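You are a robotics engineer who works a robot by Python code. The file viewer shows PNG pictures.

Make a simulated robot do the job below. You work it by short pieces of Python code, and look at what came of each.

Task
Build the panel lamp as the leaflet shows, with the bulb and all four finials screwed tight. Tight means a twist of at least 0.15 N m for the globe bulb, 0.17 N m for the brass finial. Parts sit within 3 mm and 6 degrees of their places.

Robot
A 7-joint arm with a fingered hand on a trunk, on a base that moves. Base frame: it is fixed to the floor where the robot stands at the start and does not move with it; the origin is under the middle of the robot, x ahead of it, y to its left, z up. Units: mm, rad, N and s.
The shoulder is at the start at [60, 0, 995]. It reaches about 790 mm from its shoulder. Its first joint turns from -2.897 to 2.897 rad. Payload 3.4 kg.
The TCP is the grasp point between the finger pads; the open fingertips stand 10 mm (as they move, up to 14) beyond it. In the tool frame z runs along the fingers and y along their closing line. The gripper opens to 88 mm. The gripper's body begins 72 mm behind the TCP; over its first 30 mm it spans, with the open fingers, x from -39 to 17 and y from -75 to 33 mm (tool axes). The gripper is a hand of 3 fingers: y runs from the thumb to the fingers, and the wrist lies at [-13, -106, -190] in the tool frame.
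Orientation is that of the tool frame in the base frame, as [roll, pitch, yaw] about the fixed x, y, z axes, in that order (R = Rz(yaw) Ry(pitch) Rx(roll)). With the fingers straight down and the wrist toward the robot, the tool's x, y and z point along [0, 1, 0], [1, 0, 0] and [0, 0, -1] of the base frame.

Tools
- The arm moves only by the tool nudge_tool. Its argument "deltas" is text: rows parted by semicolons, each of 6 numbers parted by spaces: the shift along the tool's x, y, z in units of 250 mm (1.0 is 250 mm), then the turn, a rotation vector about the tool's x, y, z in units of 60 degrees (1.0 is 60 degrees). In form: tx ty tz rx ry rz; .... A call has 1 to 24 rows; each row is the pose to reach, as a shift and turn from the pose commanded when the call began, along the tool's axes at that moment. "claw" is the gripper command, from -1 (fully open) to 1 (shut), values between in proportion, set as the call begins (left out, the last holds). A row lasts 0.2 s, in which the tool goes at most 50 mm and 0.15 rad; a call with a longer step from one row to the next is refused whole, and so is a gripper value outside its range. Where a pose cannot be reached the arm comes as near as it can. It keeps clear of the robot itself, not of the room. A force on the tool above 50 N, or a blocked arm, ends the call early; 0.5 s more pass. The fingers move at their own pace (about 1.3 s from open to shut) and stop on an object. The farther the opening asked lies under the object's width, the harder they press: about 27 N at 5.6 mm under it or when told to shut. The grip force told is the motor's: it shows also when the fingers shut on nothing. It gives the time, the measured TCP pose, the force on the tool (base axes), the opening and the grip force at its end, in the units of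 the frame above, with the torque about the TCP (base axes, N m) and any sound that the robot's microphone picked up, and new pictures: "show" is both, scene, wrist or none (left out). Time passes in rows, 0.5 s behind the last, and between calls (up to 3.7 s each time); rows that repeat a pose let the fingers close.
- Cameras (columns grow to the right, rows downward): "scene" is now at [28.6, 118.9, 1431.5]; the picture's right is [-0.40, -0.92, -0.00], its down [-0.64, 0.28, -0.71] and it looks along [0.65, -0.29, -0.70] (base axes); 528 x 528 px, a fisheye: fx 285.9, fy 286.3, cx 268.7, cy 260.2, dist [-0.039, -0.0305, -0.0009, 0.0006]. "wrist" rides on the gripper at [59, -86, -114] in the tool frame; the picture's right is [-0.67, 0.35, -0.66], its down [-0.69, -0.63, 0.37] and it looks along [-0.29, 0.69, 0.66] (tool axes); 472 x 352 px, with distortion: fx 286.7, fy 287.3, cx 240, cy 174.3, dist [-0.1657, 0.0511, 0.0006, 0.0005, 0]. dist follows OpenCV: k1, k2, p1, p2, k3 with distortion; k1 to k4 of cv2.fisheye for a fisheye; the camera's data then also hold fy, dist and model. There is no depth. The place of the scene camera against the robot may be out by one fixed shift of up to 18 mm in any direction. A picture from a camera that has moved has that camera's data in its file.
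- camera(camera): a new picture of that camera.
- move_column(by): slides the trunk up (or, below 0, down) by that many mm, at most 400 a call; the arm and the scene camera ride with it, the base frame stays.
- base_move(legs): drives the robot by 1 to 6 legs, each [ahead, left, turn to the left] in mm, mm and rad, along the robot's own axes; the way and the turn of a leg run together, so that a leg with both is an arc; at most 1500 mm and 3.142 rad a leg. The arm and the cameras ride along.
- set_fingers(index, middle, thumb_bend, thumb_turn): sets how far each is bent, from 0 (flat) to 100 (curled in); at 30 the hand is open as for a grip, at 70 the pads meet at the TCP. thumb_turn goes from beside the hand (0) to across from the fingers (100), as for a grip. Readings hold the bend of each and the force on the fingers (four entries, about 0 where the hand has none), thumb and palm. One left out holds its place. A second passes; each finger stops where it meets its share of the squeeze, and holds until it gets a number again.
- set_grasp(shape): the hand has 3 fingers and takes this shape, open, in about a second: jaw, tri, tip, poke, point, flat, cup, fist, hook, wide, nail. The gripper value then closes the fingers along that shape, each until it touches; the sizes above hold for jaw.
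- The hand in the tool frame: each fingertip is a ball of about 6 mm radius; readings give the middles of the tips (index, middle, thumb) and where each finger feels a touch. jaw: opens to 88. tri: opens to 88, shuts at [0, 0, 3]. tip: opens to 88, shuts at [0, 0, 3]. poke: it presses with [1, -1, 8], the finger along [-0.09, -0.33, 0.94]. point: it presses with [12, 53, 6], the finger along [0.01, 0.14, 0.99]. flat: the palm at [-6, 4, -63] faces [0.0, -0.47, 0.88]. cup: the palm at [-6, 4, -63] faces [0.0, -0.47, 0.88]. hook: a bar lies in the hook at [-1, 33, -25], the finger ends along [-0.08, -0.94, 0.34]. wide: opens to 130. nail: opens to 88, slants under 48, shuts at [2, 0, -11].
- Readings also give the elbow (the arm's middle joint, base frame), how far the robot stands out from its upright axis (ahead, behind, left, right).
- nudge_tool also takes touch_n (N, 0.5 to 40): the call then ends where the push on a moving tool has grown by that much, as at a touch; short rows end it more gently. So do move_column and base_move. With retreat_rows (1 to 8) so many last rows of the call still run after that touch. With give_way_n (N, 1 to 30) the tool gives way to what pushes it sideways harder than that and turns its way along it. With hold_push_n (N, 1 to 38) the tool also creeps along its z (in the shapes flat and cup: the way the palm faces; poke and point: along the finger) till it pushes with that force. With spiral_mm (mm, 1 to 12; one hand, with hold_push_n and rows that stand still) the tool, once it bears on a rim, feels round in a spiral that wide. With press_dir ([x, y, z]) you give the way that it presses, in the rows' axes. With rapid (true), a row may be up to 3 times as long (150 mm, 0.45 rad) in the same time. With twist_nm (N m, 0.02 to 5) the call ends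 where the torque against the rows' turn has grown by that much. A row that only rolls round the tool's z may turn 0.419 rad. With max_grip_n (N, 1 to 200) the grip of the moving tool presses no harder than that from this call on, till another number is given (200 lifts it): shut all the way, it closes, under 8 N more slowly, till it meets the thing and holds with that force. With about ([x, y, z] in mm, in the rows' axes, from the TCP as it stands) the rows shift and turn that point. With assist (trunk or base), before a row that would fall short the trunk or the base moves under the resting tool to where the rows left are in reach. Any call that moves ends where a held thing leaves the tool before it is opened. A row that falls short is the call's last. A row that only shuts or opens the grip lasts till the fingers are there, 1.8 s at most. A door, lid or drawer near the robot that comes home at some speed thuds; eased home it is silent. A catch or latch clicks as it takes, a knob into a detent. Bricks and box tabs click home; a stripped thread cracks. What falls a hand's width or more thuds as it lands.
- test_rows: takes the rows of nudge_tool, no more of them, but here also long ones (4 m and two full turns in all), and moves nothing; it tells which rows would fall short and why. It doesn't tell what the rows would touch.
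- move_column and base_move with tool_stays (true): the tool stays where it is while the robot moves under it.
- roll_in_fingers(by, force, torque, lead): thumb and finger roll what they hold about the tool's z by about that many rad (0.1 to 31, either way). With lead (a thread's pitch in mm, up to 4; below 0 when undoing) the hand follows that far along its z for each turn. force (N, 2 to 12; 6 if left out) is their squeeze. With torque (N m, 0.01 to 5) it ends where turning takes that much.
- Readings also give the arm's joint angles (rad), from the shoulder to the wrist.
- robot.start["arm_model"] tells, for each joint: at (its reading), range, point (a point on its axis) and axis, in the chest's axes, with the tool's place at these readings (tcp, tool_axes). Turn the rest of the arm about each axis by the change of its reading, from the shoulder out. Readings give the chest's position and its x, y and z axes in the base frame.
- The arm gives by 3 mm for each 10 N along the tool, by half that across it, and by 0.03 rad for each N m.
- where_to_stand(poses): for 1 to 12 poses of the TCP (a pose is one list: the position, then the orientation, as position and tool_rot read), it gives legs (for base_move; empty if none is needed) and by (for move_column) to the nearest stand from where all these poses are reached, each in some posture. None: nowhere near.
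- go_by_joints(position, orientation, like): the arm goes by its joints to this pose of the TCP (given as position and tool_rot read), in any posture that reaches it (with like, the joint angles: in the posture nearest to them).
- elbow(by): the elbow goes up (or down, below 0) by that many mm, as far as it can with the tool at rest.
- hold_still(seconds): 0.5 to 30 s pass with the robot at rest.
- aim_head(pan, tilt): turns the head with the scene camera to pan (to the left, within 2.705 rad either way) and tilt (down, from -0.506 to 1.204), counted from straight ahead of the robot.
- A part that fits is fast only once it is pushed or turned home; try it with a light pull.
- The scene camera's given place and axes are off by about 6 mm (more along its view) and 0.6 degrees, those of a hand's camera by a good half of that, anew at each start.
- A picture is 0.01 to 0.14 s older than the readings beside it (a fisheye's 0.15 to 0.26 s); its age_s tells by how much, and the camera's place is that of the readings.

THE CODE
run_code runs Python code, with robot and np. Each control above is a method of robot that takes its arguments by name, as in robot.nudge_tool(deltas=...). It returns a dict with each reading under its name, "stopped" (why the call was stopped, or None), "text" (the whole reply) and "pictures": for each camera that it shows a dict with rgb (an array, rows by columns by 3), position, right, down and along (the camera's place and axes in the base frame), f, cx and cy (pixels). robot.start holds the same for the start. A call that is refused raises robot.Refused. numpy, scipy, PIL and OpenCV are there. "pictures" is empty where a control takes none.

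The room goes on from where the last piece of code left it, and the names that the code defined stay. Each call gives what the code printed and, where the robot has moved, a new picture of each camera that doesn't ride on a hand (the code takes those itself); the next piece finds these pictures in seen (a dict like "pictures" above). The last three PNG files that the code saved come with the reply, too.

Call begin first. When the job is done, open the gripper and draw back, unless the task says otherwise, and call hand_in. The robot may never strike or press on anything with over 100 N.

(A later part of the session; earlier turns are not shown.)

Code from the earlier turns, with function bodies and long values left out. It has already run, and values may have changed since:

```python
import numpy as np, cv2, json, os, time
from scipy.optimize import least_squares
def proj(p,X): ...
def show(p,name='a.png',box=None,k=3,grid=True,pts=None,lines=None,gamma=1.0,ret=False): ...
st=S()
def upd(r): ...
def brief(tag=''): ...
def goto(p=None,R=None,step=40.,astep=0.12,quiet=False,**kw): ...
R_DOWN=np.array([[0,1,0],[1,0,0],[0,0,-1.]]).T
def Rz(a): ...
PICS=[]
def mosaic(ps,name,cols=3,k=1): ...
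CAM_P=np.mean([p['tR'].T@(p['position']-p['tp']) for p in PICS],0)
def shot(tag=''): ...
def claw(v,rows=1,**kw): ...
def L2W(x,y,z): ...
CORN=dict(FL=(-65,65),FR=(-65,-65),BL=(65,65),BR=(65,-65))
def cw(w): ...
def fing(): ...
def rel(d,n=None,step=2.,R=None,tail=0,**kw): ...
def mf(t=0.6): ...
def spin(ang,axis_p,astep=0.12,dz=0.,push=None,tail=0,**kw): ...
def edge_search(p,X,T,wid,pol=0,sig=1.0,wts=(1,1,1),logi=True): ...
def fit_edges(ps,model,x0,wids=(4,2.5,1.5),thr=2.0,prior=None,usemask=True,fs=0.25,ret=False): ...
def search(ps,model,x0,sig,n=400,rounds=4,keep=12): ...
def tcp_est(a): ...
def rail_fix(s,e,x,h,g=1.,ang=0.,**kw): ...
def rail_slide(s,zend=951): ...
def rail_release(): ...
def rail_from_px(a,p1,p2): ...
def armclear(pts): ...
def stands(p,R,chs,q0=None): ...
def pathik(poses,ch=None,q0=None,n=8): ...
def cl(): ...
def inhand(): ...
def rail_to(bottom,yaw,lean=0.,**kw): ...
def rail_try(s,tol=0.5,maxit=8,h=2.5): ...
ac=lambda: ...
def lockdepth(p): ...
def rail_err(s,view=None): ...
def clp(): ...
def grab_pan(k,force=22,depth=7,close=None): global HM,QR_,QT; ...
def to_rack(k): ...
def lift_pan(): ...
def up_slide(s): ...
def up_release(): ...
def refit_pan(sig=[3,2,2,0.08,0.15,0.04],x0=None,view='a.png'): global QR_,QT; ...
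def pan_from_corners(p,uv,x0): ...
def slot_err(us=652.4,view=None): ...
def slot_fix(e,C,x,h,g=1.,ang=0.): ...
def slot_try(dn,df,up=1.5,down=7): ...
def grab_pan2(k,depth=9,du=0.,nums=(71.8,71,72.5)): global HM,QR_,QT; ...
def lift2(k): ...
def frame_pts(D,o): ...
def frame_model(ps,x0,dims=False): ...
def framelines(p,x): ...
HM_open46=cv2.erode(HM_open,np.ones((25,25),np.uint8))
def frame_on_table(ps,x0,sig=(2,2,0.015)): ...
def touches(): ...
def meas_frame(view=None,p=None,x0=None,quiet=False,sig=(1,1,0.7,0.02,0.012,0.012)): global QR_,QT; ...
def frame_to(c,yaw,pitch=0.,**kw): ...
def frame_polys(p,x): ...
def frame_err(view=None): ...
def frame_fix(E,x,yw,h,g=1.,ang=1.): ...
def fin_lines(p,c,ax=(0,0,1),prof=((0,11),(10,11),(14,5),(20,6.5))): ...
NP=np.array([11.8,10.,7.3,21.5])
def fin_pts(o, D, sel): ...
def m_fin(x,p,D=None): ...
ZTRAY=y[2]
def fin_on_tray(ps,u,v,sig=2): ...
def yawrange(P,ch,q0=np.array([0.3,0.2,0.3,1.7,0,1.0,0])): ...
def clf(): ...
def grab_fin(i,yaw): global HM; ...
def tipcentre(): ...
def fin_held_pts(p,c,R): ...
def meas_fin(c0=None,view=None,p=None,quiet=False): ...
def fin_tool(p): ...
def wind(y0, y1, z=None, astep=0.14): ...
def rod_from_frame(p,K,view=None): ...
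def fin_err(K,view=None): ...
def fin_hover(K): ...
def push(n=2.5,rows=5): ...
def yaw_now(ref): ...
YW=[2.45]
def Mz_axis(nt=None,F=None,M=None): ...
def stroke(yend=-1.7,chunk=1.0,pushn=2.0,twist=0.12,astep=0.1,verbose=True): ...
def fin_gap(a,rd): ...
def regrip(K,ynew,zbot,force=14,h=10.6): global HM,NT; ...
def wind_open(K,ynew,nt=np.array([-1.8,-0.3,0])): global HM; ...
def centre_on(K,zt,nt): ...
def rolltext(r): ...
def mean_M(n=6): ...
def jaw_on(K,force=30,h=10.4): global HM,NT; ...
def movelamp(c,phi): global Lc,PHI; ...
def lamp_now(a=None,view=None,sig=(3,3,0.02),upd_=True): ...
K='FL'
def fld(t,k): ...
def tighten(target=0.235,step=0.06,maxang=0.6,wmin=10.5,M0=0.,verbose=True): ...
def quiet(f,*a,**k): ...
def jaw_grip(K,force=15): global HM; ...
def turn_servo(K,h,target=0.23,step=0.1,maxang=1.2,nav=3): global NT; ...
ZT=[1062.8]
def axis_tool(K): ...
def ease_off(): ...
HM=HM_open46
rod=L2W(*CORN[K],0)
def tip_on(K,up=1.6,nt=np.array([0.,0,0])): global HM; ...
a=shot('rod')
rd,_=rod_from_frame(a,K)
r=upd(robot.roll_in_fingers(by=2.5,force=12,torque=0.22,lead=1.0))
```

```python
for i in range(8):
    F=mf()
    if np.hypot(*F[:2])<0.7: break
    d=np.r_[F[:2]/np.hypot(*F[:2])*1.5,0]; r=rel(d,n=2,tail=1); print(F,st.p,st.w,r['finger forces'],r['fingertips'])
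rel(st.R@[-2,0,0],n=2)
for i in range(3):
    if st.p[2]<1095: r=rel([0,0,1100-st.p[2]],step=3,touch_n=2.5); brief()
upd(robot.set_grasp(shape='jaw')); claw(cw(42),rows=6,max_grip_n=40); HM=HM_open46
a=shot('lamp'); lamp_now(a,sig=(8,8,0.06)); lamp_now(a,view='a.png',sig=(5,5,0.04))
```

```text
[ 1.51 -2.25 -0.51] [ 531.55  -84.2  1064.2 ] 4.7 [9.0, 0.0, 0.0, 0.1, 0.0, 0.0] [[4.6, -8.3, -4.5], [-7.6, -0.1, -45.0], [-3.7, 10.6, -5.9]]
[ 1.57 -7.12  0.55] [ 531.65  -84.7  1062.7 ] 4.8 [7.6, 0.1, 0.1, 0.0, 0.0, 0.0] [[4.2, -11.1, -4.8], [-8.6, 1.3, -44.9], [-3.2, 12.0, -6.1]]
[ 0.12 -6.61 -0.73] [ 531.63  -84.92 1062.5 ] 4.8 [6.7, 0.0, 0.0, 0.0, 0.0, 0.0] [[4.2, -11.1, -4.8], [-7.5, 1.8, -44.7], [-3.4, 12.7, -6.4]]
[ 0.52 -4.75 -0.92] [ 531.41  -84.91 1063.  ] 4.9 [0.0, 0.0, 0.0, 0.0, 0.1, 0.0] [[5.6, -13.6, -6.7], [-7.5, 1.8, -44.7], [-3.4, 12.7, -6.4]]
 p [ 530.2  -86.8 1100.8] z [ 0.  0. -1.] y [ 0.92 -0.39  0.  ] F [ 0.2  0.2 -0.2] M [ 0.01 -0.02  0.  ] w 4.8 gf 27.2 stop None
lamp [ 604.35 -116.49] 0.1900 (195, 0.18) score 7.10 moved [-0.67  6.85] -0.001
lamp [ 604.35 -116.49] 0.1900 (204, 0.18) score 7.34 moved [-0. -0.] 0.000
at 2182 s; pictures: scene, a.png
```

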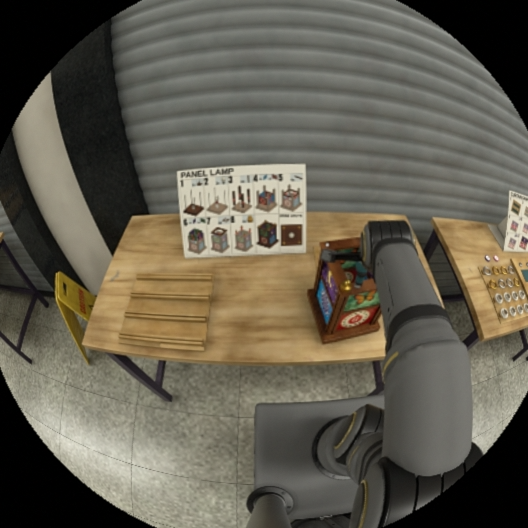

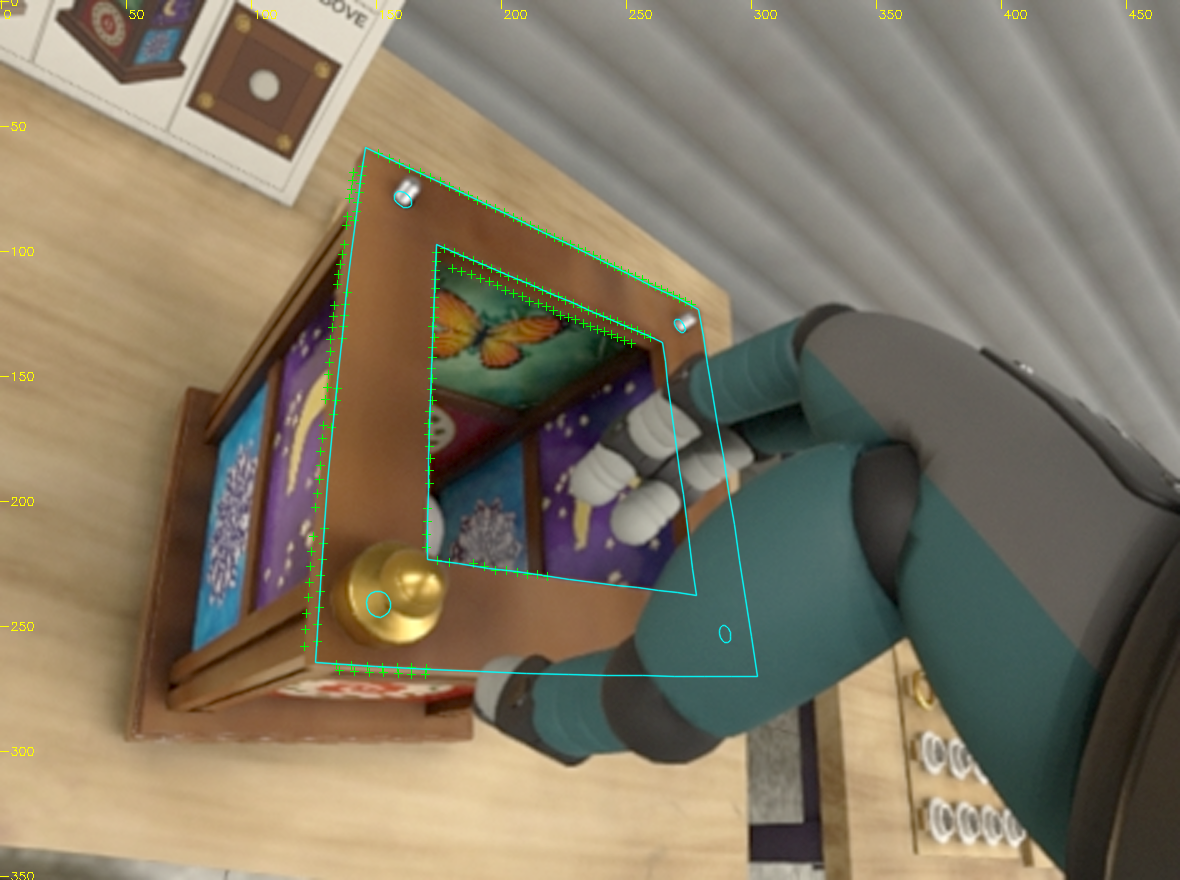

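```python
def fin_full_pts(p,c):
    r,h,rk,hk=NP; o=p['position']-c; az=np.arctan2(o[1],o[0]); X=[];T=[]
    def arc(z,rr,th): X.append(np.c_[rr*np.cos(th),rr*np.sin(th),0*th+z]); T.append(np.c_[-np.sin(th),np.cos(th),0*th])
    arc(0,r,az+np.linspace(-1.4,1.4,30)); arc(h,r,az+np.linspace(-2.2,2.2,56))
    for sg in(-1,1):
        th=az+sg*np.arccos(12/np.hypot(o[0],o[1])); zz=np.linspace(0.15,0.85,8)*h; X.append(np.c_[0*zz+r*np.cos(th),0*zz+r*np.sin(th),zz]); T.append(np.tile([0,0,1.],(8,1)))
    return np.concatenate(X),np.concatenate(T)
def fin_axis(K,view=None,held=False):
    a=shot('rod'); rd,pts=quiet(rod_from_frame,a,K)
    X,T=fin_held_pts(a,rd,np.eye(3)) if held else fin_full_pts(a,rd)
    m=lambda y,p:(X+[y[0],y[1],rd[2]],T); y,s_=search([a],m,rd[:2],[1,1],n=120)
    y,info,E=fit_edges([a],m,y,wids=(1.6,1.2),usemask=False,ret=True,prior=[2,2],thr=1.2); c=np.r_[y,rd[2]]
    out=[]; hh=st.p[2]-ZT[0]+10.0
    for q in(rd,c):
        t=a['tR'].T@(q-tcp_est(a)); ray=t-CAM_P; t=t+0.6*(hh-t[2])*ray/ray[2]; t[2]=hh; out.append(t)
    if view: show(a,view,box=(180,185,280,275),k=9,gamma=0.6,pts=E[0][1][E[0][3]],lines=fin_lines(a,c,prof=((0,NP[0]),(NP[1],NP[0]),(27.5,0.3))))
    return out[0],out[1],len(pts),info
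def centre_fin(K,nt,zabs,tol=0.6,n=4):
    for i in range(n):
        tf,tc,npt,info=fin_axis(K); t=0.7*tc+0.3*tf if np.linalg.norm(tc-tf)<3.5 and info[0]>30 else tf
        print('   frame',tf.round(1),npt,'finial',tc.round(1),info,'z',st.p[2].round(1))
        d=st.R@(t-nt); d[2]=zabs-st.p[2]
        if np.abs(d).max()<tol or i==n-1: break
        r=rel(d*(1 if np.abs(d).max()>2 else 0.8),n=max(2,int(np.abs(d).max()/2)),tail=2,touch_n=2.5)
    return t
NTD=np.array([0.3,-0.6,0]); rod=L2W(*CORN[K],0); R=Rz(-0.7)@R_DOWN
goto(rod+[0,0,1098]-R@NTD,R,astep=0.14,quiet=True,touch_n=3); YW[0]=yaw_now(-0.7); lamp_now(); rod=L2W(*CORN[K],0)
goto(rod+[0,0,1068]-R@NTD,R,step=5,quiet=True,touch_n=2.5); t=centre_fin(K,NTD,1064.3); print(fin_axis(K,view='a.png'))
```

```text
lamp [ 604.15 -116.79] 0.1876 (225, 0.16) score 7.79 moved [-0.2  -0.29] -0.002
   frame [ 0.3 -0.8 15.3] 89 finial [ 2.4  0.2 15.3] (96, 0.32) z 1068.1
   frame [-1.  -1.7 11. ] 91 finial [ 1.  -0.8 11. ] (91, 0.24) z 1063.8
(array([-0.95, -1.74, 11.  ]), array([ 1.09, -0.75, 11.  ]), 91, (95, 0.28))
at 2186 s; pictures: scene, a.png
```

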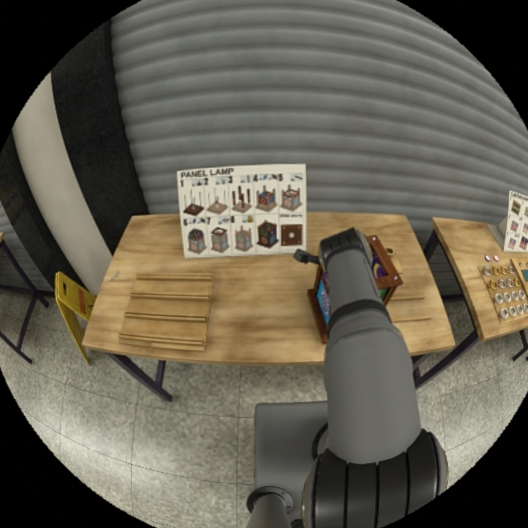

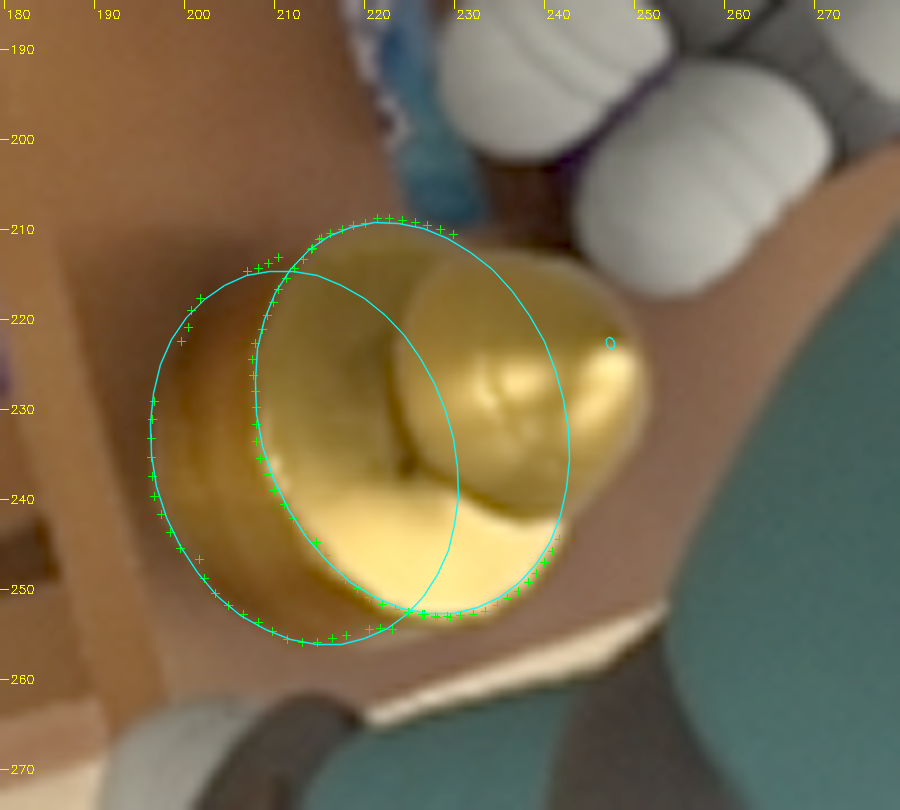

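```python
def sf(i,m,t):
    r=upd(robot.set_fingers(index=i,middle=m,thumb_bend=t)); r=upd(robot.hold_still(seconds=0.5))
    print((i,m,t),'w',st.w,'gf',r['gripper_force'],np.array(r['finger forces'])[[0,1,4]],r['fingertips'],fld(r['text'],'touch'),'Ft',(st.R.T@st.F).round(1),'Mz %.2f z %.1f'%(st.M[2],st.p[2]))
sf(57,58,57); sf(61.5,64,62); sf(63.5,66.5,64.5)
```

```text
(57, 58, 57) w 29.2 gf 0.0 [0.1 0.1 0. ] [[5.1, 20.9, 2.3], [-9.5, 20.5, 2.9], [0.7, -22.1, 1.6]]  Ft [-0.4 -0.5 -0.1] Mz 0.00 z 1063.8
(61.5, 64, 62) w 16.6 gf 5.1 [0.9 3.4 6.2] [[6.3, 16.4, 4.6], [-7.8, 12.6, 3.7], [1.2, -15.6, 2.8]] [[3.4, 10.4, 3.2], [-6.5, 10.2, 2.8], [0.8, -11.8, 1.7]] Ft [-0.6 -1.5  0.2] Mz 0.02 z 1064.3
(63.5, 66.5, 64.5) w 16.3 gf 8.9 [2.9 4.3 9.8] [[5.0, 15.5, 4.2], [-9.5, 11.9, 4.1], [0.2, -16.4, 2.5]] [[3.5, 11.5, 3.9], [-6.7, 8.1, 4.3], [-0.9, -12.9, 2.2]] Ft [ 2.1 -2.8  0.1] Mz -0.03 z 1064.9
at 2191 s; pictures: scene
```

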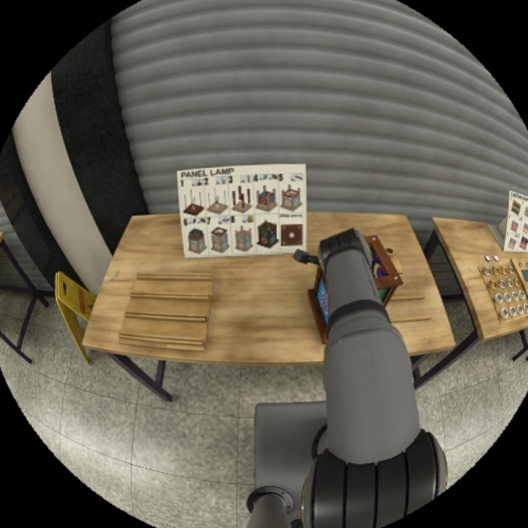

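```python
sf(66,68.5,65.5); print(mf(), fin_axis(K,held=True)); sf(67.5,70,66.5); print(st.R.T@mf(), fin_axis(K,held=True))
```

```text
(66, 68.5, 65.5) w 10.7 gf 6.6 [3.  5.8 3.6] [[5.4, 11.0, 4.0], [-8.7, 8.5, 3.3], [-3.5, -12.6, 3.0]] [[5.5, 8.7, 3.3], [-6.2, 5.5, 7.7], [-1.6, -12.0, 1.7]] Ft [-3.8  2.2 -1.6] Mz 0.00 z 1065.1
[-0.3  -2.97  0.59] (array([-0.54, -1.66, 12.2 ]), array([ 1.68, -1.03, 12.2 ]), 93, (46, 0.16))
(67.5, 70, 66.5) w 11.1 gf 2.5 [1.2 0.  3.7] [[5.0, 10.3, 3.6], [-13.1, 13.3, 2.8], [-4.6, -14.5, 2.8]] [[5.5, 8.4, 3.6], -, [-4.0, -12.8, 2.6]] Ft [-1.9 -1.7  0. ] Mz 0.06 z 1065.2
[-2.32 -1.51  0.12] (array([ 2.01, -2.86, 12.4 ]), array([ 4.12, -2.89, 12.4 ]), 50, (50, 0.27))
at 2196 s; pictures: scene
```

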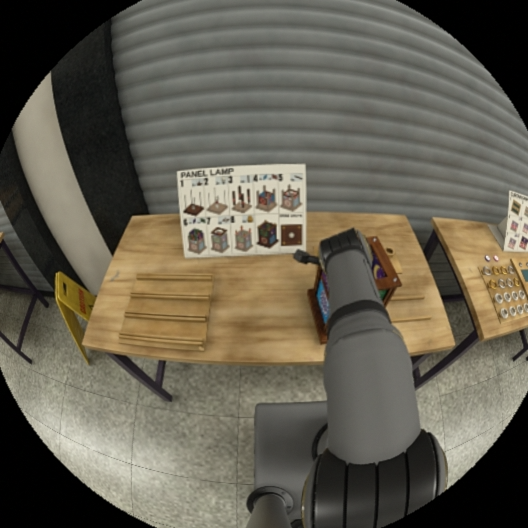

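```python
def gripview(name='a.png',ret=False):
    a=shot('grip'); T_=np.array(st.r['fingertips']); W=tcp_est(a)+T_@a['tR'].T; circs=[]
    for w_ in W:
        d=w_-a['position']; d/=np.linalg.norm(d); e1=np.cross(d,[0,0,1]); e1/=np.linalg.norm(e1); e2=np.cross(d,e1)
        circs.append(proj(a,np.array([w_+6*(np.cos(t)*e1+np.sin(t)*e2) for t in np.linspace(0,2*np.pi,30)])))
    return show(a,name,box=(180,180,290,285),k=9 if not ret else 4,gamma=0.6,lines=circs,ret=ret)
print(st.r['text']); gripview()
mosaic([show(p,box=(180,180,290,285),k=4.5,gamma=0.6,ret=True) for p in PICS[-4:]],'b.png',cols=2)
for t in st.log[-14:]: print(fld(t,'clock'),fld(t,'grip_width'),fld(t,'gripper_force'),fld(t,'bend'),fld(t,'finger forces'),fld(t,'fingertips'),fld(t,'touch'),fld(t,'force'))
```

```text
clock: 2196.1
position: [462.8, -263.2, 1065.2]
tool_rot: [-3.134, 0.0, 0.479]
force: [-3.2, 0.0, 0.0]
mean force: [-2.75, 0.27, -0.11]
moment: [-0.02, 0.0, -0.01]
grip_width: 11.1
gripper_force: 2.6
shape: fingers
bend: [65.0, 63.0, 68.0, 100.0]
finger forces: [1.2, 0.0, 0.0, 0.1, 3.9, 0.1]
fingertips: [[5.0, 10.3, 3.6], [-13.1, 13.3, 2.8], [-4.6, -14.5, 2.8]]
touch: [[5.0, 8.0, 4.6], -, [-2.4, -13.0, 2.4]]
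joint angles: [0.773, -0.476, 0.826, 2.354, -0.147, 0.653, 0.878]
elbow: [144.7, -29.5, 1353.9]
trunk travel left (down, up): [-584.0, 6.0]
robot x, y, heading: [104.5, -109.5, -0.387]
stands out: [424.0, 269.0, 273.0, 272.0]
chest position: [105.6, -108.7, 1110.7]
chest axes: [[0.9257, -0.3782, 0.001], [0.3782, 0.9257, -0.0006], [-0.0007, 0.0009, 1.0]]
head pan, tilt: [0.0, 0.852]
2184.9 42.9 0.1 [51.0, 50.0, 50.0, 100.0] [0.0, 0.0, 0.1, 0.0, 0.1, 0.0] [[4.9, 27.3, 4.0], [-8.3, 26.8, 2.9], [-0.1, -28.1, 2.1]]  [-0.1, 1.0, -0.2]
2185.8 42.9 0.0 [51.0, 50.0, 50.0, 100.0] [0.1, 0.1, 0.1, 0.0, 0.0, 0.0] [[4.9, 27.3, 4.0], [-8.3, 26.8, 2.9], [-0.1, -28.1, 2.1]]  [-0.3, 0.5, -0.1]
2186.7 29.2 0.1 [56.0, 57.0, 55.0, 100.0] [0.1, 0.1, 0.0, 0.0, 0.0, 0.1] [[5.1, 20.9, 2.3], [-9.5, 20.5, 2.9], [0.7, -22.1, 1.6]]  [-0.3, 0.7, 0.4]
2187.2 29.2 0.0 [56.0, 57.0, 55.0, 100.0] [0.1, 0.1, 0.0, 0.0, 0.0, 0.0] [[5.1, 20.9, 2.3], [-9.5, 20.5, 2.9], [0.7, -22.1, 1.6]]  [-0.6, 0.2, 0.1]
2188.6 16.6 5.3 [61.0, 63.0, 62.0, 100.0] [0.9, 3.5, 0.0, 0.0, 6.3, 0.1] [[6.3, 16.4, 4.6], [-7.8, 12.6, 3.7], [1.2, -15.6, 2.8]] [[4.2, 11.9, 3.1], [-5.8, 9.7, 3.4], [1.0, -12.1, 2.0]] [-1.6, 1.0, 0.3]
2189.1 16.6 5.1 [61.0, 64.0, 62.0, 100.0] [0.9, 3.4, 0.0, 0.0, 6.2, 0.1] [[6.3, 16.4, 4.6], [-7.8, 12.6, 3.7], [1.2, -15.6, 2.8]] [[3.4, 10.4, 3.2], [-6.5, 10.2, 2.8], [0.8, -11.8, 1.7]] [-1.2, 1.1, -0.2]
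2190.5 16.6 6.5 [62.0, 64.0, 59.0, 100.0] [2.2, 3.1, 0.0, 0.1, 6.9, 0.0] [[5.0, 15.5, 4.2], [-7.8, 14.0, 1.5], [-1.3, -16.1, 1.0]] [[3.2, 10.6, 3.1], [-6.9, 9.8, 2.0], [-0.7, -12.6, 0.7]] [0.2, 2.1, 0.8]
2191.0 16.3 8.9 [61.0, 64.0, 60.0, 100.0] [2.9, 4.3, 0.0, 0.1, 9.8, 0.1] [[5.0, 15.5, 4.2], [-9.5, 11.9, 4.1], [0.2, -16.4, 2.5]] [[3.5, 11.5, 3.9], [-6.7, 8.1, 4.3], [-0.9, -12.9, 2.2]] [0.6, 3.5, -0.1]
2192.5 10.9 4.0 [65.0, 66.0, 68.0, 100.0] [2.5, 2.1, 0.0, 0.1, 3.5, 0.1] [[5.4, 11.0, 4.0], [-9.1, 10.2, 3.1], [-3.9, -12.8, 3.4]] [[5.8, 10.4, 2.7], [-6.3, 9.0, 9.1], [-3.0, -12.5, 2.1]] [-1.0, -2.1, -0.3]
2193.0 10.7 6.6 [65.0, 68.0, 68.0, 100.0] [3.0, 5.8, 0.0, 0.0, 3.6, 0.0] [[5.4, 11.0, 4.0], [-8.7, 8.5, 3.3], [-3.5, -12.6, 3.0]] [[5.5, 8.7, 3.3], [-6.2, 5.5, 7.7], [-1.6, -12.0, 1.7]] [-2.4, -3.7, 1.6]
2193.6 10.0 3.7 [66.0, 67.0, 68.0, 100.0] [2.2, 2.7, 0.1, 0.1, 2.8, 0.0] [[6.8, 10.4, 4.1], [-9.7, 7.4, 3.9], [-3.5, -12.6, 3.0]] [[6.4, 8.7, 2.1], [-6.8, 7.3, 11.3], [-3.9, -11.7, 1.3]] [-2.2, -2.6, -0.7]
2195.0 11.5 2.7 [65.0, 66.0, 69.0, 100.0] [1.8, 0.0, 0.0, 0.1, 4.1, 0.1] [[6.4, 9.6, 3.4], [-11.4, 9.9, 2.1], [-4.6, -14.5, 2.8]] [[6.1, 8.3, 3.8], -, [-2.5, -12.3, 2.3]] [-2.1, 0.6, 0.1]
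2195.5 11.1 2.5 [65.0, 63.0, 68.0, 100.0] [1.2, 0.0, 0.1, 0.0, 3.7, 0.1] [[5.0, 10.3, 3.6], [-13.1, 13.3, 2.8], [-4.6, -14.5, 2.8]] [[5.5, 8.4, 3.6], -, [-4.0, -12.8, 2.6]] [-2.5, 0.6, 0.0]
2196.1 11.1 2.6 [65.0, 63.0, 68.0, 100.0] [1.2, 0.0, 0.0, 0.1, 3.9, 0.1] [[5.0, 10.3, 3.6], [-13.1, 13.3, 2.8], [-4.6, -14.5, 2.8]] [[5.0, 8.0, 4.6], -, [-2.4, -13.0, 2.4]] [-3.2, 0.0, 0.0]
at 2196 s; pictures: a.png, b.png
```

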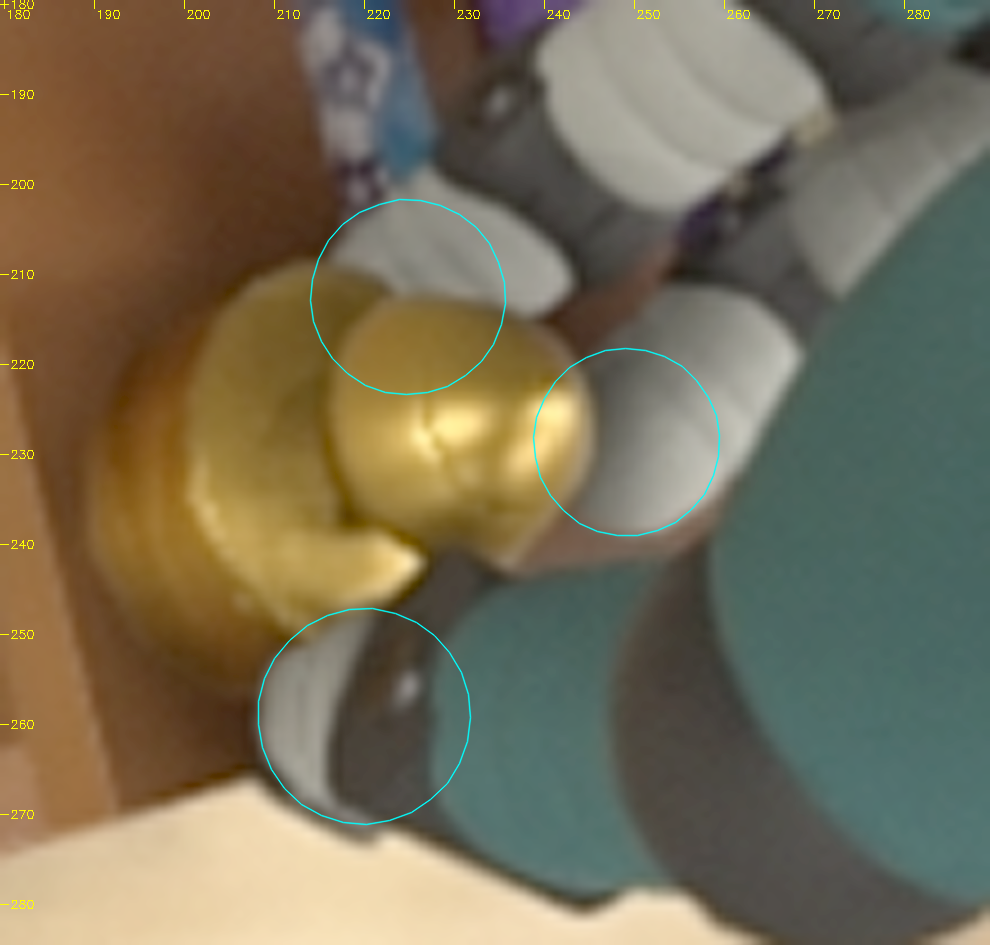

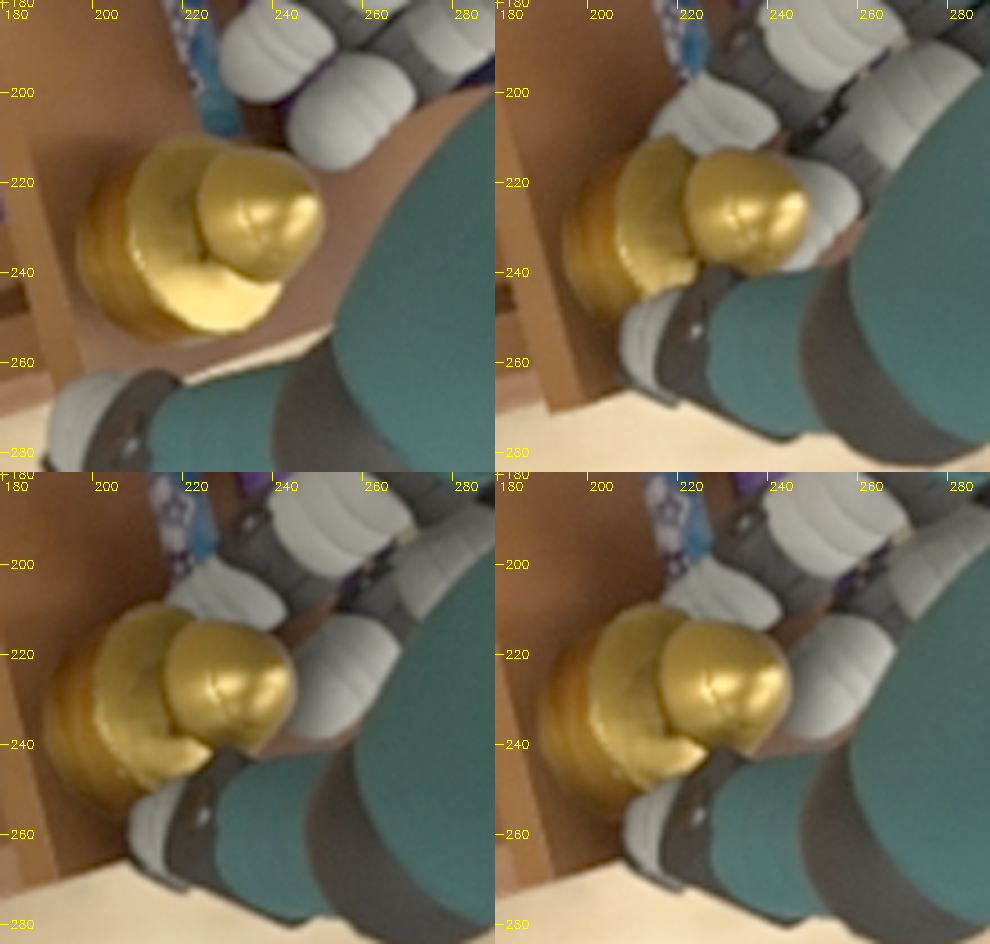

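```python
claw(cw(42),rows=5,max_grip_n=15); fing(); brief(); rel([0,0,22],step=3,touch_n=2.5); HM=HM_open46; lamp_now()
upd(robot.set_grasp(shape='tri')); fing(); claw(cw(42),rows=6); fing(); 
rel([0,0,14],step=4); claw(cw(16),rows=5); fing(); claw(cw(42),rows=5)
```

```text
w 42.0 gf 0.1 tips [[4.9, 26.7, 2.9], [-10.4, 29.0, 3.2], [-0.7, -28.3, 2.7]] ff [0.0, 0.0, 0.1, 0.0, 0.0, 0.0] bend [51.0, 50.0, 53.0, 100.0]
 p [ 528.8  -65.2 1064.6] z [-0.01  0.01 -1.  ] y [ 0.77 -0.64 -0.01] F [-0.9 -0.3  0.2] M [-0.02  0.02 -0.02] w 42.0 gf 0.1 stop None
lamp [ 601.26 -114.48] 0.1553 (218, 0.17) score 7.85 moved [-2.89  2.31] -0.032
w 85.3 gf 0.1 tips [[7.7, 48.0, 3.0], [-6.7, 49.0, 3.1], [1.0, -50.1, 1.1]] ff [0.0, 0.0, 0.0, 0.0, 0.1, 0.0] bend [32.0, 31.0, 33.0, 97.0]
w 42.7 gf 0.1 tips [[7.4, 28.2, 3.8], [-7.1, 28.2, 2.6], [0.3, -27.8, 3.0]] ff [0.0, 0.0, 0.0, 0.1, 0.0, 0.1] bend [50.0, 50.0, 51.0, 100.0]
w 18.0 gf 0.0 tips [[7.2, 14.4, 2.4], [-7.0, 15.0, 2.7], [0.3, -15.0, 1.9]] ff [0.0, 0.0, 0.0, 0.0, 0.0, 0.0] bend [63.0, 62.0, 62.0, 100.0]
at 2208 s; pictures: scene
```

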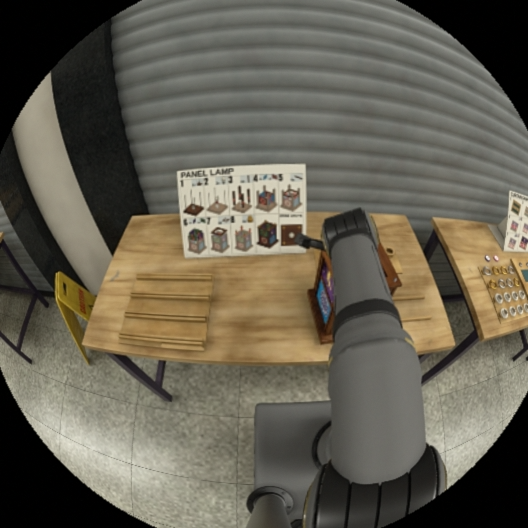

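```python
NTD=np.array([0.2,-0.4,0]); rod=L2W(*CORN[K],0); R=Rz(-0.7)@R_DOWN
goto(rod+[0,0,1095]-R@NTD,R,astep=0.14,quiet=True,touch_n=3); goto(rod+[2,1,1068]-R@NTD,R,step=5,quiet=True,touch_n=2.5); t=centre_fin(K,NTD,1064.0); YW[0]=yaw_now(-0.7)
def state(tag=''):
    r=st.r; print(tag,'yaw %.2f z %.1f'%(yaw_now(YW[0]),st.p[2]),'w',st.w,'gf',r['gripper_force'],np.array(r['finger forces'])[[0,1,4]],r['fingertips'],fld(r['text'],'touch'),'Ft',(st.R.T@st.F).round(1),'Mz %.2f'%st.M[2],(r.get('stopped') or '')[:90],r.get('sound',''))
claw(cw(9),rows=7,max_grip_n=15); state(); upd(robot.hold_still(seconds=0.5)); state(); print(fin_axis(K,held=True))
```

```text
frame [-2.  -2.7 15.3] 88 finial [-0.  -1.6 15.3] (86, 0.31) z 1068.1
   frame [-0.9 -1.2 10.7] 91 finial [ 0.9 -0.4 10.7] (90, 0.28) z 1063.5
 yaw -0.70 z 1062.7 w 18.7 gf 15.0 [ 5.8  4.7 12.9] [[7.0, 13.9, 2.6], [-7.8, 14.8, 1.8], [0.0, -14.8, 2.2]] [[6.1, 10.8, 1.8], [-6.7, 10.0, 2.0], [-0.9, -11.4, 1.8]] Ft [ 1.4 -2.5 -1.1] Mz -0.01  
 yaw -0.70 z 1062.7 w 18.7 gf 14.8 [ 5.8  4.7 12.9] [[7.0, 13.9, 2.6], [-7.8, 14.8, 1.8], [0.0, -14.8, 2.2]] [[6.2, 10.8, 2.9], [-6.9, 10.0, 2.0], [-1.4, -10.9, 2.2]] Ft [ 0.7 -1.9  0.5] Mz -0.02  
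(array([-1.42, -0.09,  9.9 ]), array([0.43, 0.57, 9.9 ]), 93, (51, 0.25))
at 2214 s; pictures: scene
```

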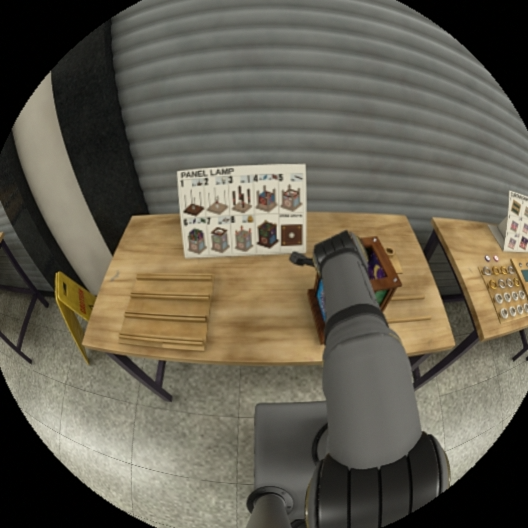

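```python
NT=np.array([0.1,-0.4,0]); r=spin(-0.6,st.p+st.R@NT,astep=0.06,dz=0.6,twist_nm=0.22); YW[0]=yaw_now(YW[0]); state()
for i in range(2): upd(robot.hold_still(seconds=0.5)); state()
print(fin_axis(K,held=True)); gripview()
```

```text
yaw -1.30 z 1063.4 w 16.8 gf 15.1 [ 7.4  3.3 14.3] [[7.0, 13.9, 2.6], [-8.5, 11.6, 1.7], [-2.7, -14.2, 1.7]] [[5.7, 11.4, 2.9], [-6.6, 8.9, 1.4], [-1.7, -10.2, -0.3]] Ft [-4.6 -1.8  0.3] Mz 0.11  
 yaw -1.29 z 1063.3 w 16.8 gf 15.0 [ 8.4  3.2 15.5] [[7.0, 13.9, 2.6], [-8.5, 11.6, 1.7], [-3.2, -13.9, 0.9]] [[6.3, 11.1, 2.8], [-5.2, 9.2, 1.2], [-0.8, -11.5, 0.4]] Ft [-4.3 -2.3 -0. ] Mz 0.12  
 yaw -1.29 z 1063.2 w 17.2 gf 14.9 [ 9.2  2.9 15.7] [[7.0, 13.9, 2.6], [-8.5, 11.6, 1.7], [-2.4, -14.5, 1.6]] [[5.6, 11.1, 2.8], [-5.7, 9.5, 1.2], [-1.9, -11.4, 0.0]] Ft [-4.7 -1.8 -0. ] Mz 0.15  
(array([ 1.36,  0.89, 10.4 ]), array([ 2.32,  0.57, 10.4 ]), 109, (63, 0.21))
at 2218 s; pictures: scene, a.png
```

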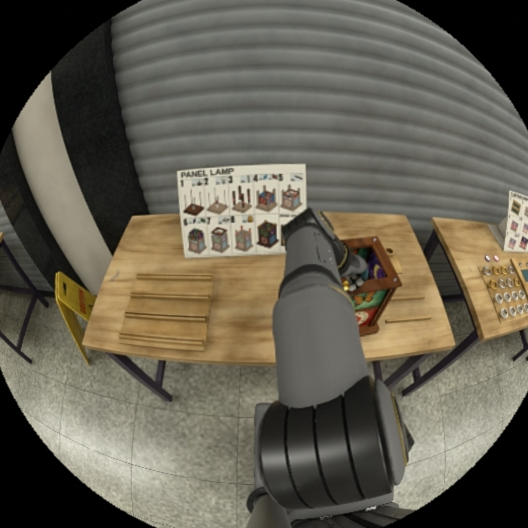

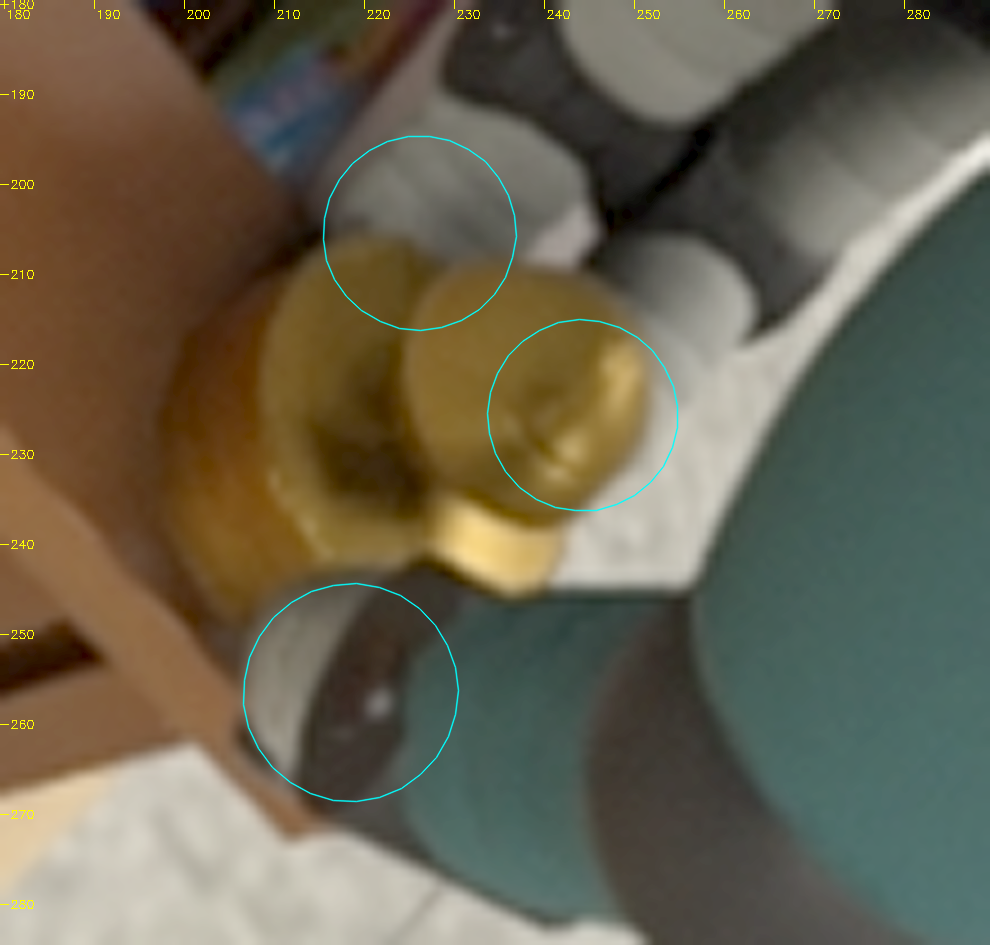

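```python
claw(cw(42),rows=5); state(); HM=HM_open46; lamp_now(); print(fin_axis(K,view='a.png'))
ids=[p['id'] for p in PICS[-75:] if p['tag'] in('rod','lamp')]
def yaw_of(p): return np.arctan2(p['tR'][1,1],p['tR'][0,1])
print([(i,round(yaw_of(PICS[i]),2),round(PICS[i]['tp'][2])) for i in ids])
```

```text
yaw -1.30 z 1063.0 w 43.2 gf 0.1 [0.1 0.  0.1] [[7.0, 26.8, 3.5], [-6.4, 26.9, 2.9], [-1.7, -28.4, 2.9]]  Ft [ 0.4 -0.5 -1. ] Mz 0.00  
lamp [ 601.1  -115.14] 0.1517 (240, 0.17) score 8.25 moved [-0.16 -0.66] -0.004
(array([ 1.03,  0.75, 10.2 ]), array([ 2.01,  0.49, 10.2 ]), 111, (86, 0.21))
[(613, np.float64(2.3), 1070), (614, np.float64(2.3), 1066), (615, np.float64(2.3), 1066), (617, np.float64(2.3), 1067), (618, np.float64(2.3), 1065), (619, np.float64(2.3), 1065), (620, np.float64(2.3), 1068), (621, np.float64(2.3), 1065), (622, np.float64(2.3), 1064), (624, np.float64(0.9), 1073), (625, np.float64(0.9), 1066), (626, np.float64(0.9), 1066), (627, np.float64(0.9), 1064), (630, np.float64(0.9), 1078), (631, np.float64(0.9), 1064), (632, np.float64(0.9), 1064), (633, np.float64(0.9), 1064), (637, np.float64(-0.0), 1103), (638, np.float64(0.3), 1100), (639, np.float64(0.3), 1067), (640, np.float64(0.3), 1064), (641, np.float64(0.3), 1063), (643, np.float64(0.3), 1065), (644, np.float64(0.3), 1065), (645, np.float64(0.3), 1066), (646, np.float64(0.3), 1064), (649, np.float64(-0.9), 1074), (650, np.float64(-0.9), 1078), (651, np.float64(-0.9), 1066), (652, np.float64(-0.9), 1063), (653, np.float64(-0.9), 1064), (654, np.float64(-0.9), 1063), (655, np.float64(-0.9), 1063), (656, np.float64(-1.0), 1064), (657, np.float64(-1.09), 1063), (658, np.float64(-1.2), 1064), (659, np.float64(-1.3), 1065), (660, np.float64(-1.4), 1063), (661, np.float64(-1.49), 1063), (662, np.float64(-1.59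), 1063), (663, np.float64(-1.6), 1070), (664, np.float64(-0.4), 1069), (665, np.float64(-0.4), 1065), (666, np.float64(-0.4), 1066), (667, np.float64(-0.4), 1060), (668, np.float64(-0.4), 1062), (669, np.float64(-0.4), 1062), (670, np.float64(-0.4), 1064), (671, np.float64(-0.4), 1063), (672, np.float64(-0.4), 1101), (673, np.float64(-0.7), 1097), (674, np.float64(-0.7), 1068), (675, np.float64(-0.7), 1064), (676, np.float64(-0.7), 1064), (677, np.float64(-0.7), 1065), (678, np.float64(-0.7), 1065), (680, np.float64(-0.7), 1087), (681, np.float64(-0.7), 1068), (682, np.float64(-0.7), 1063), (683, np.float64(-0.7), 1063), (684, np.float64(-1.29), 1063), (686, np.float64(-1.3), 1063), (687, np.float64(-1.3), 1063)]
at 2221 s; pictures: scene, a.png
```

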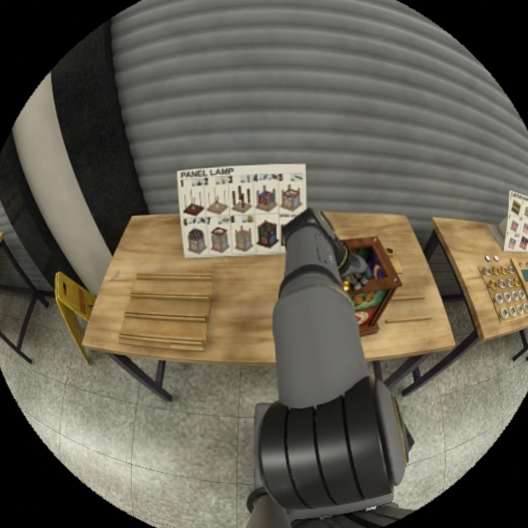

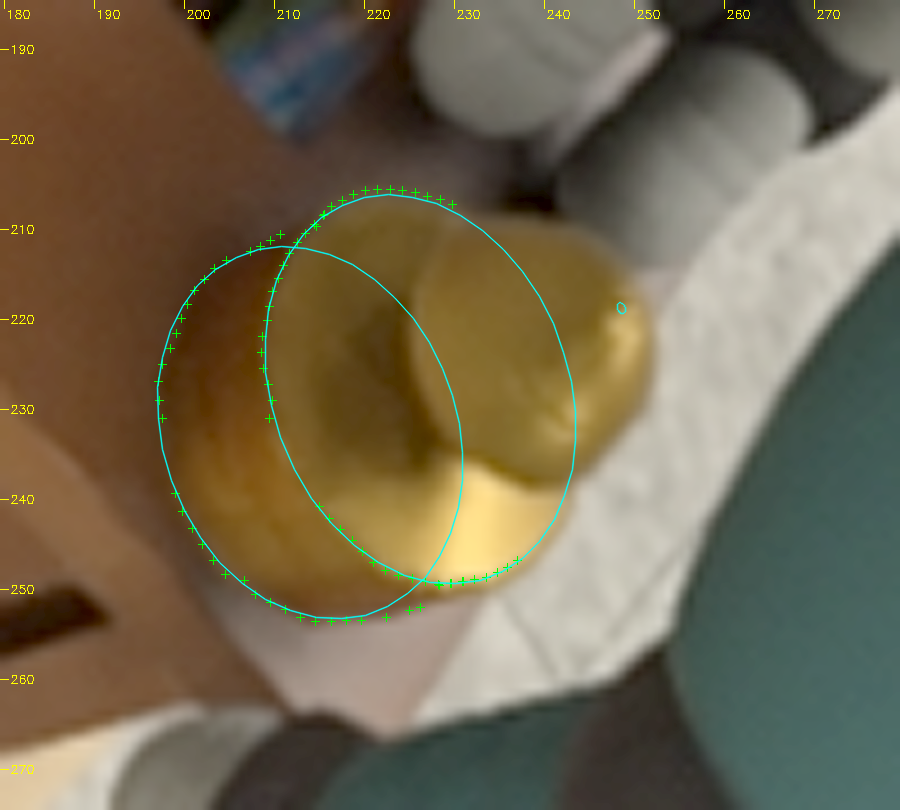

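```python
def fin_phase(a,c0,phi,N=12,sig=2.0,plot=False):
    X,T=fin_full_pts(a,c0); m=lambda y,p:(X+[y[0],y[1],c0[2]],T); y,s_=search([a],m,c0[:2],[sig,sig],n=250)
    y,info=fit_edges([a],m,y,wids=(1.6,1.2),usemask=False,prior=[2,2],thr=1.2); c=np.r_[y,c0[2]]
    o=a['position']-c; az=np.arctan2(o[1],o[0]); A=[];b=[];W=[];out=[]
    for j,(z,lim) in enumerate(((0,1.4),(NP[1],2.3))):
        th=az+np.linspace(-lim,lim,int(lim*40)); Xr=np.c_[np.cos(th),np.sin(th),0*th]; P=c+Xr*NP[0]+[0,0,z]; Tt=np.c_[-np.sin(th),np.cos(th),0*th]
        uv,nn,g=edge_search(a,P,Tt,1.3,sig=0.6); u0=proj(a,P); k=((proj(a,P+Xr)-u0)*nn).sum(1); dr=((uv-u0)*nn).sum(1)/k; ok=g>2
        t=(th-az)/lim; Bm=np.zeros((len(th),12)); Bm[:,j*5:j*5+5]=np.vander(t,5); Bm[:,10]=np.cos(N*(th-phi)); Bm[:,11]=np.sin(N*(th-phi))
        A.append(Bm[ok]); b.append(dr[ok]); W.append(np.minimum(g[ok],10)/10); out.append((th[ok]-phi,dr[ok]))
    A=np.concatenate(A);b=np.concatenate(b);W=np.concatenate(W)
    s=least_squares(lambda x:np.r_[(A@x-b)*W,0.02*x[:10]],np.zeros(12),loss='cauchy',f_scale=0.1).x
    return round(float(np.arctan2(s[11],s[10])/N%(2*np.pi/N)),2),round(float(np.hypot(s[10],s[11])),2),info
LP=lambda i:(623.9,-117.3,0.11) if i<=636 else (615.5,-122.4,0.227) if i<=646 else (613.8,-122.4,0.24) if i<=662 else (611.8,-121.7,0.28) if i<=670 else (604.3,-116.6,0.19) if i<=678 else (601.2,-114.8,0.153)
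for i in (630,631,632,633,638,639,640,641,643,644,645,646,650,651,652,653,663,664,665,666,668,669,670,672,673,674,675,676,680,681,682,686,687):
    u,v,ph=LP(i); c0=np.r_[u,v,1053]+Rz(ph)@[-65,65,0]; a=PICS[i]
    print(i,'%.1f'%yaw_of(a),fin_phase(a,c0,ph),[fin_phase(a,c0,ph,N=N)[1] for N in (10,14,16)])
```

```text
630 0.9 (0.08, 0.05, (80, 0.37)) [0.07, 0.02, 0.02]
631 0.9 (0.19, 0.06, (75, 0.42)) [0.04, 0.06, 0.04]
632 0.9 (0.17, 0.07, (76, 0.31)) [0.02, 0.04, 0.02]
633 0.9 (0.24, 0.07, (55, 0.46)) [0.07, 0.06, 0.03]
638 0.3 (0.31, 0.08, (88, 0.22)) [0.04, 0.01, 0.02]
639 0.3 (0.3, 0.1, (80, 0.18)) [0.08, 0.03, 0.01]
640 0.3 (0.3, 0.08, (79, 0.22)) [0.05, 0.04, 0.02]
641 0.3 (0.3, 0.05, (81, 0.16)) [0.01, 0.03, 0.04]
643 0.3 (0.37, 0.06, (87, 0.32)) [0.05, 0.0, 0.02]
644 0.3 (0.37, 0.06, (89, 0.31)) [0.03, 0.02, 0.0]
645 0.3 (0.4, 0.1, (79, 0.26)) [0.07, 0.06, 0.03]
646 0.3 (0.37, 0.09, (78, 0.32)) [0.06, 0.02, 0.01]
650 -0.9 (0.27, 0.03, (92, 0.21)) [0.02, 0.04, 0.02]
651 -0.9 (0.26, 0.03, (100, 0.22)) [0.04, 0.04, 0.02]
652 -0.9 (0.24, 0.02, (91, 0.21)) [0.02, 0.02, 0.03]
653 -0.9 (0.28, 0.04, (96, 0.22)) [0.01, 0.02, 0.02]
663 -1.6 (0.19, 0.05, (69, 0.24)) [0.1, 0.04, 0.01]
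664 -0.4 (0.14, 0.06, (81, 0.24)) [0.02, 0.02, 0.01]
665 -0.4 (0.16, 0.06, (79, 0.31)) [0.06, 0.04, 0.01]
666 -0.4 (0.2, 0.07, (83, 0.31)) [0.04, 0.02, 0.02]
668 -0.4 (0.15, 0.05, (78, 0.22)) [0.03, 0.01, 0.04]
669 -0.4 (0.14, 0.05, (87, 0.28)) [0.03, 0.02, 0.04]
670 -0.4 (0.19, 0.04, (82, 0.32)) [0.04, 0.02, 0.03]
672 -0.4 (0.11, 0.01, (92, 0.31)) [0.0, 0.02, 0.01]
673 -0.7 (0.52, 0.03, (86, 0.22)) [0.05, 0.01, 0.02]
674 -0.7 (0.02, 0.02, (93, 0.31)) [0.0, 0.03, 0.02]
675 -0.7 (0.02, 0.09, (93, 0.25)) [0.02, 0.02, 0.01]
676 -0.7 (0.04, 0.07, (96, 0.28)) [0.03, 0.01, 0.02]
680 -0.7 (0.04, 0.06, (84, 0.22)) [0.05, 0.03, 0.02]
681 -0.7 (0.06, 0.06, (87, 0.38)) [0.03, 0.03, 0.01]
682 -0.7 (0.51, 0.03, (88, 0.3)) [0.03, 0.01, 0.02]
686 -1.3 (0.08, 0.04, (87, 0.2)) [0.02, 0.02, 0.02]
687 -1.3 (0.06, 0.05, (84, 0.2)) [0.0, 0.02, 0.03]
at 2221 s; pictures: none, as the robot has not moved
```

```python
import ast
rows=[]
for i,t in enumerate(st.log[:420]):
    if not t or not fld(t,'position'): continue
    p=ast.literal_eval(fld(t,'position')); M=ast.literal_eval(fld(t,'moment')); ro=ast.literal_eval(fld(t,'tool_rot'))
    rows.append((i,fld(t,'clock'),p[2],ro[2],M[2],fld(t,'grip_width'),fld(t,'gripper_force'),fld(t,'force'),fld(t,'stopped')[:60]))
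idx=[j for j,r_ in enumerate(rows) if abs(r_[4])>0.12 and 30<float(r_[5])<70]
print(idx)
if idx:
    for r_ in rows[max(0,idx[0]-8):min(idx[-1]+4,idx[0]+50)]: print(*r_)
```

```text
[146, 147, 148, 149, 150]
138 243.0 923.3 1.915 -0.01 60.9 0.2 [-0.5, -0.1, 0.6] 
139 243.5 923.3 1.913 -0.04 60.9 0.0 [0.7, 0.5, 1.1] 
140 246.5 923.5 -2.812 -0.01 60.9 0.1 [0.1, 0.0, -0.7] 
141 247.0 923.5 -2.81 0.02 60.9 0.1 [1.0, 0.0, 0.2] 
142 247.8 926.2 -2.803 -0.04 60.9 0.1 [0.5, 0.3, 0.3] 
143 248.5 925.9 -2.81 0.0 60.9 0.0 [0.0, 1.0, 0.3] 
144 250.5 925.8 -2.81 0.02 39.2 12.3 [-0.7, 1.1, 0.1] 
145 253.1 924.7 2.307 0.09 38.0 12.5 [-0.3, 2.9, 2.8] 
146 255.5 924.3 1.616 0.3 37.9 11.5 [0.5, 0.2, 1.5] 
147 256.0 924.3 1.619 0.25 37.9 12.5 [0.6, -0.7, 1.5] 
148 256.6 924.3 1.619 0.27 37.9 11.6 [1.1, 1.1, 2.1] 
149 257.1 924.3 1.619 0.27 37.9 12.2 [0.9, 0.4, 1.1] 
150 257.6 924.3 1.619 0.22 37.9 12.0 [1.0, 0.3, 0.9] 
151 259.1 923.5 1.611 0.0 64.6 0.1 [-0.4, 0.7, -0.4] 
152 259.6 923.5 1.611 -0.01 64.6 0.2 [0.2, 0.4, 1.0] 
153 262.8 922.7 3.107 -0.02 64.6 0.1 [0.5, 0.2, 0.1]
at 2221 s; pictures: none, as the robot has not moved
```

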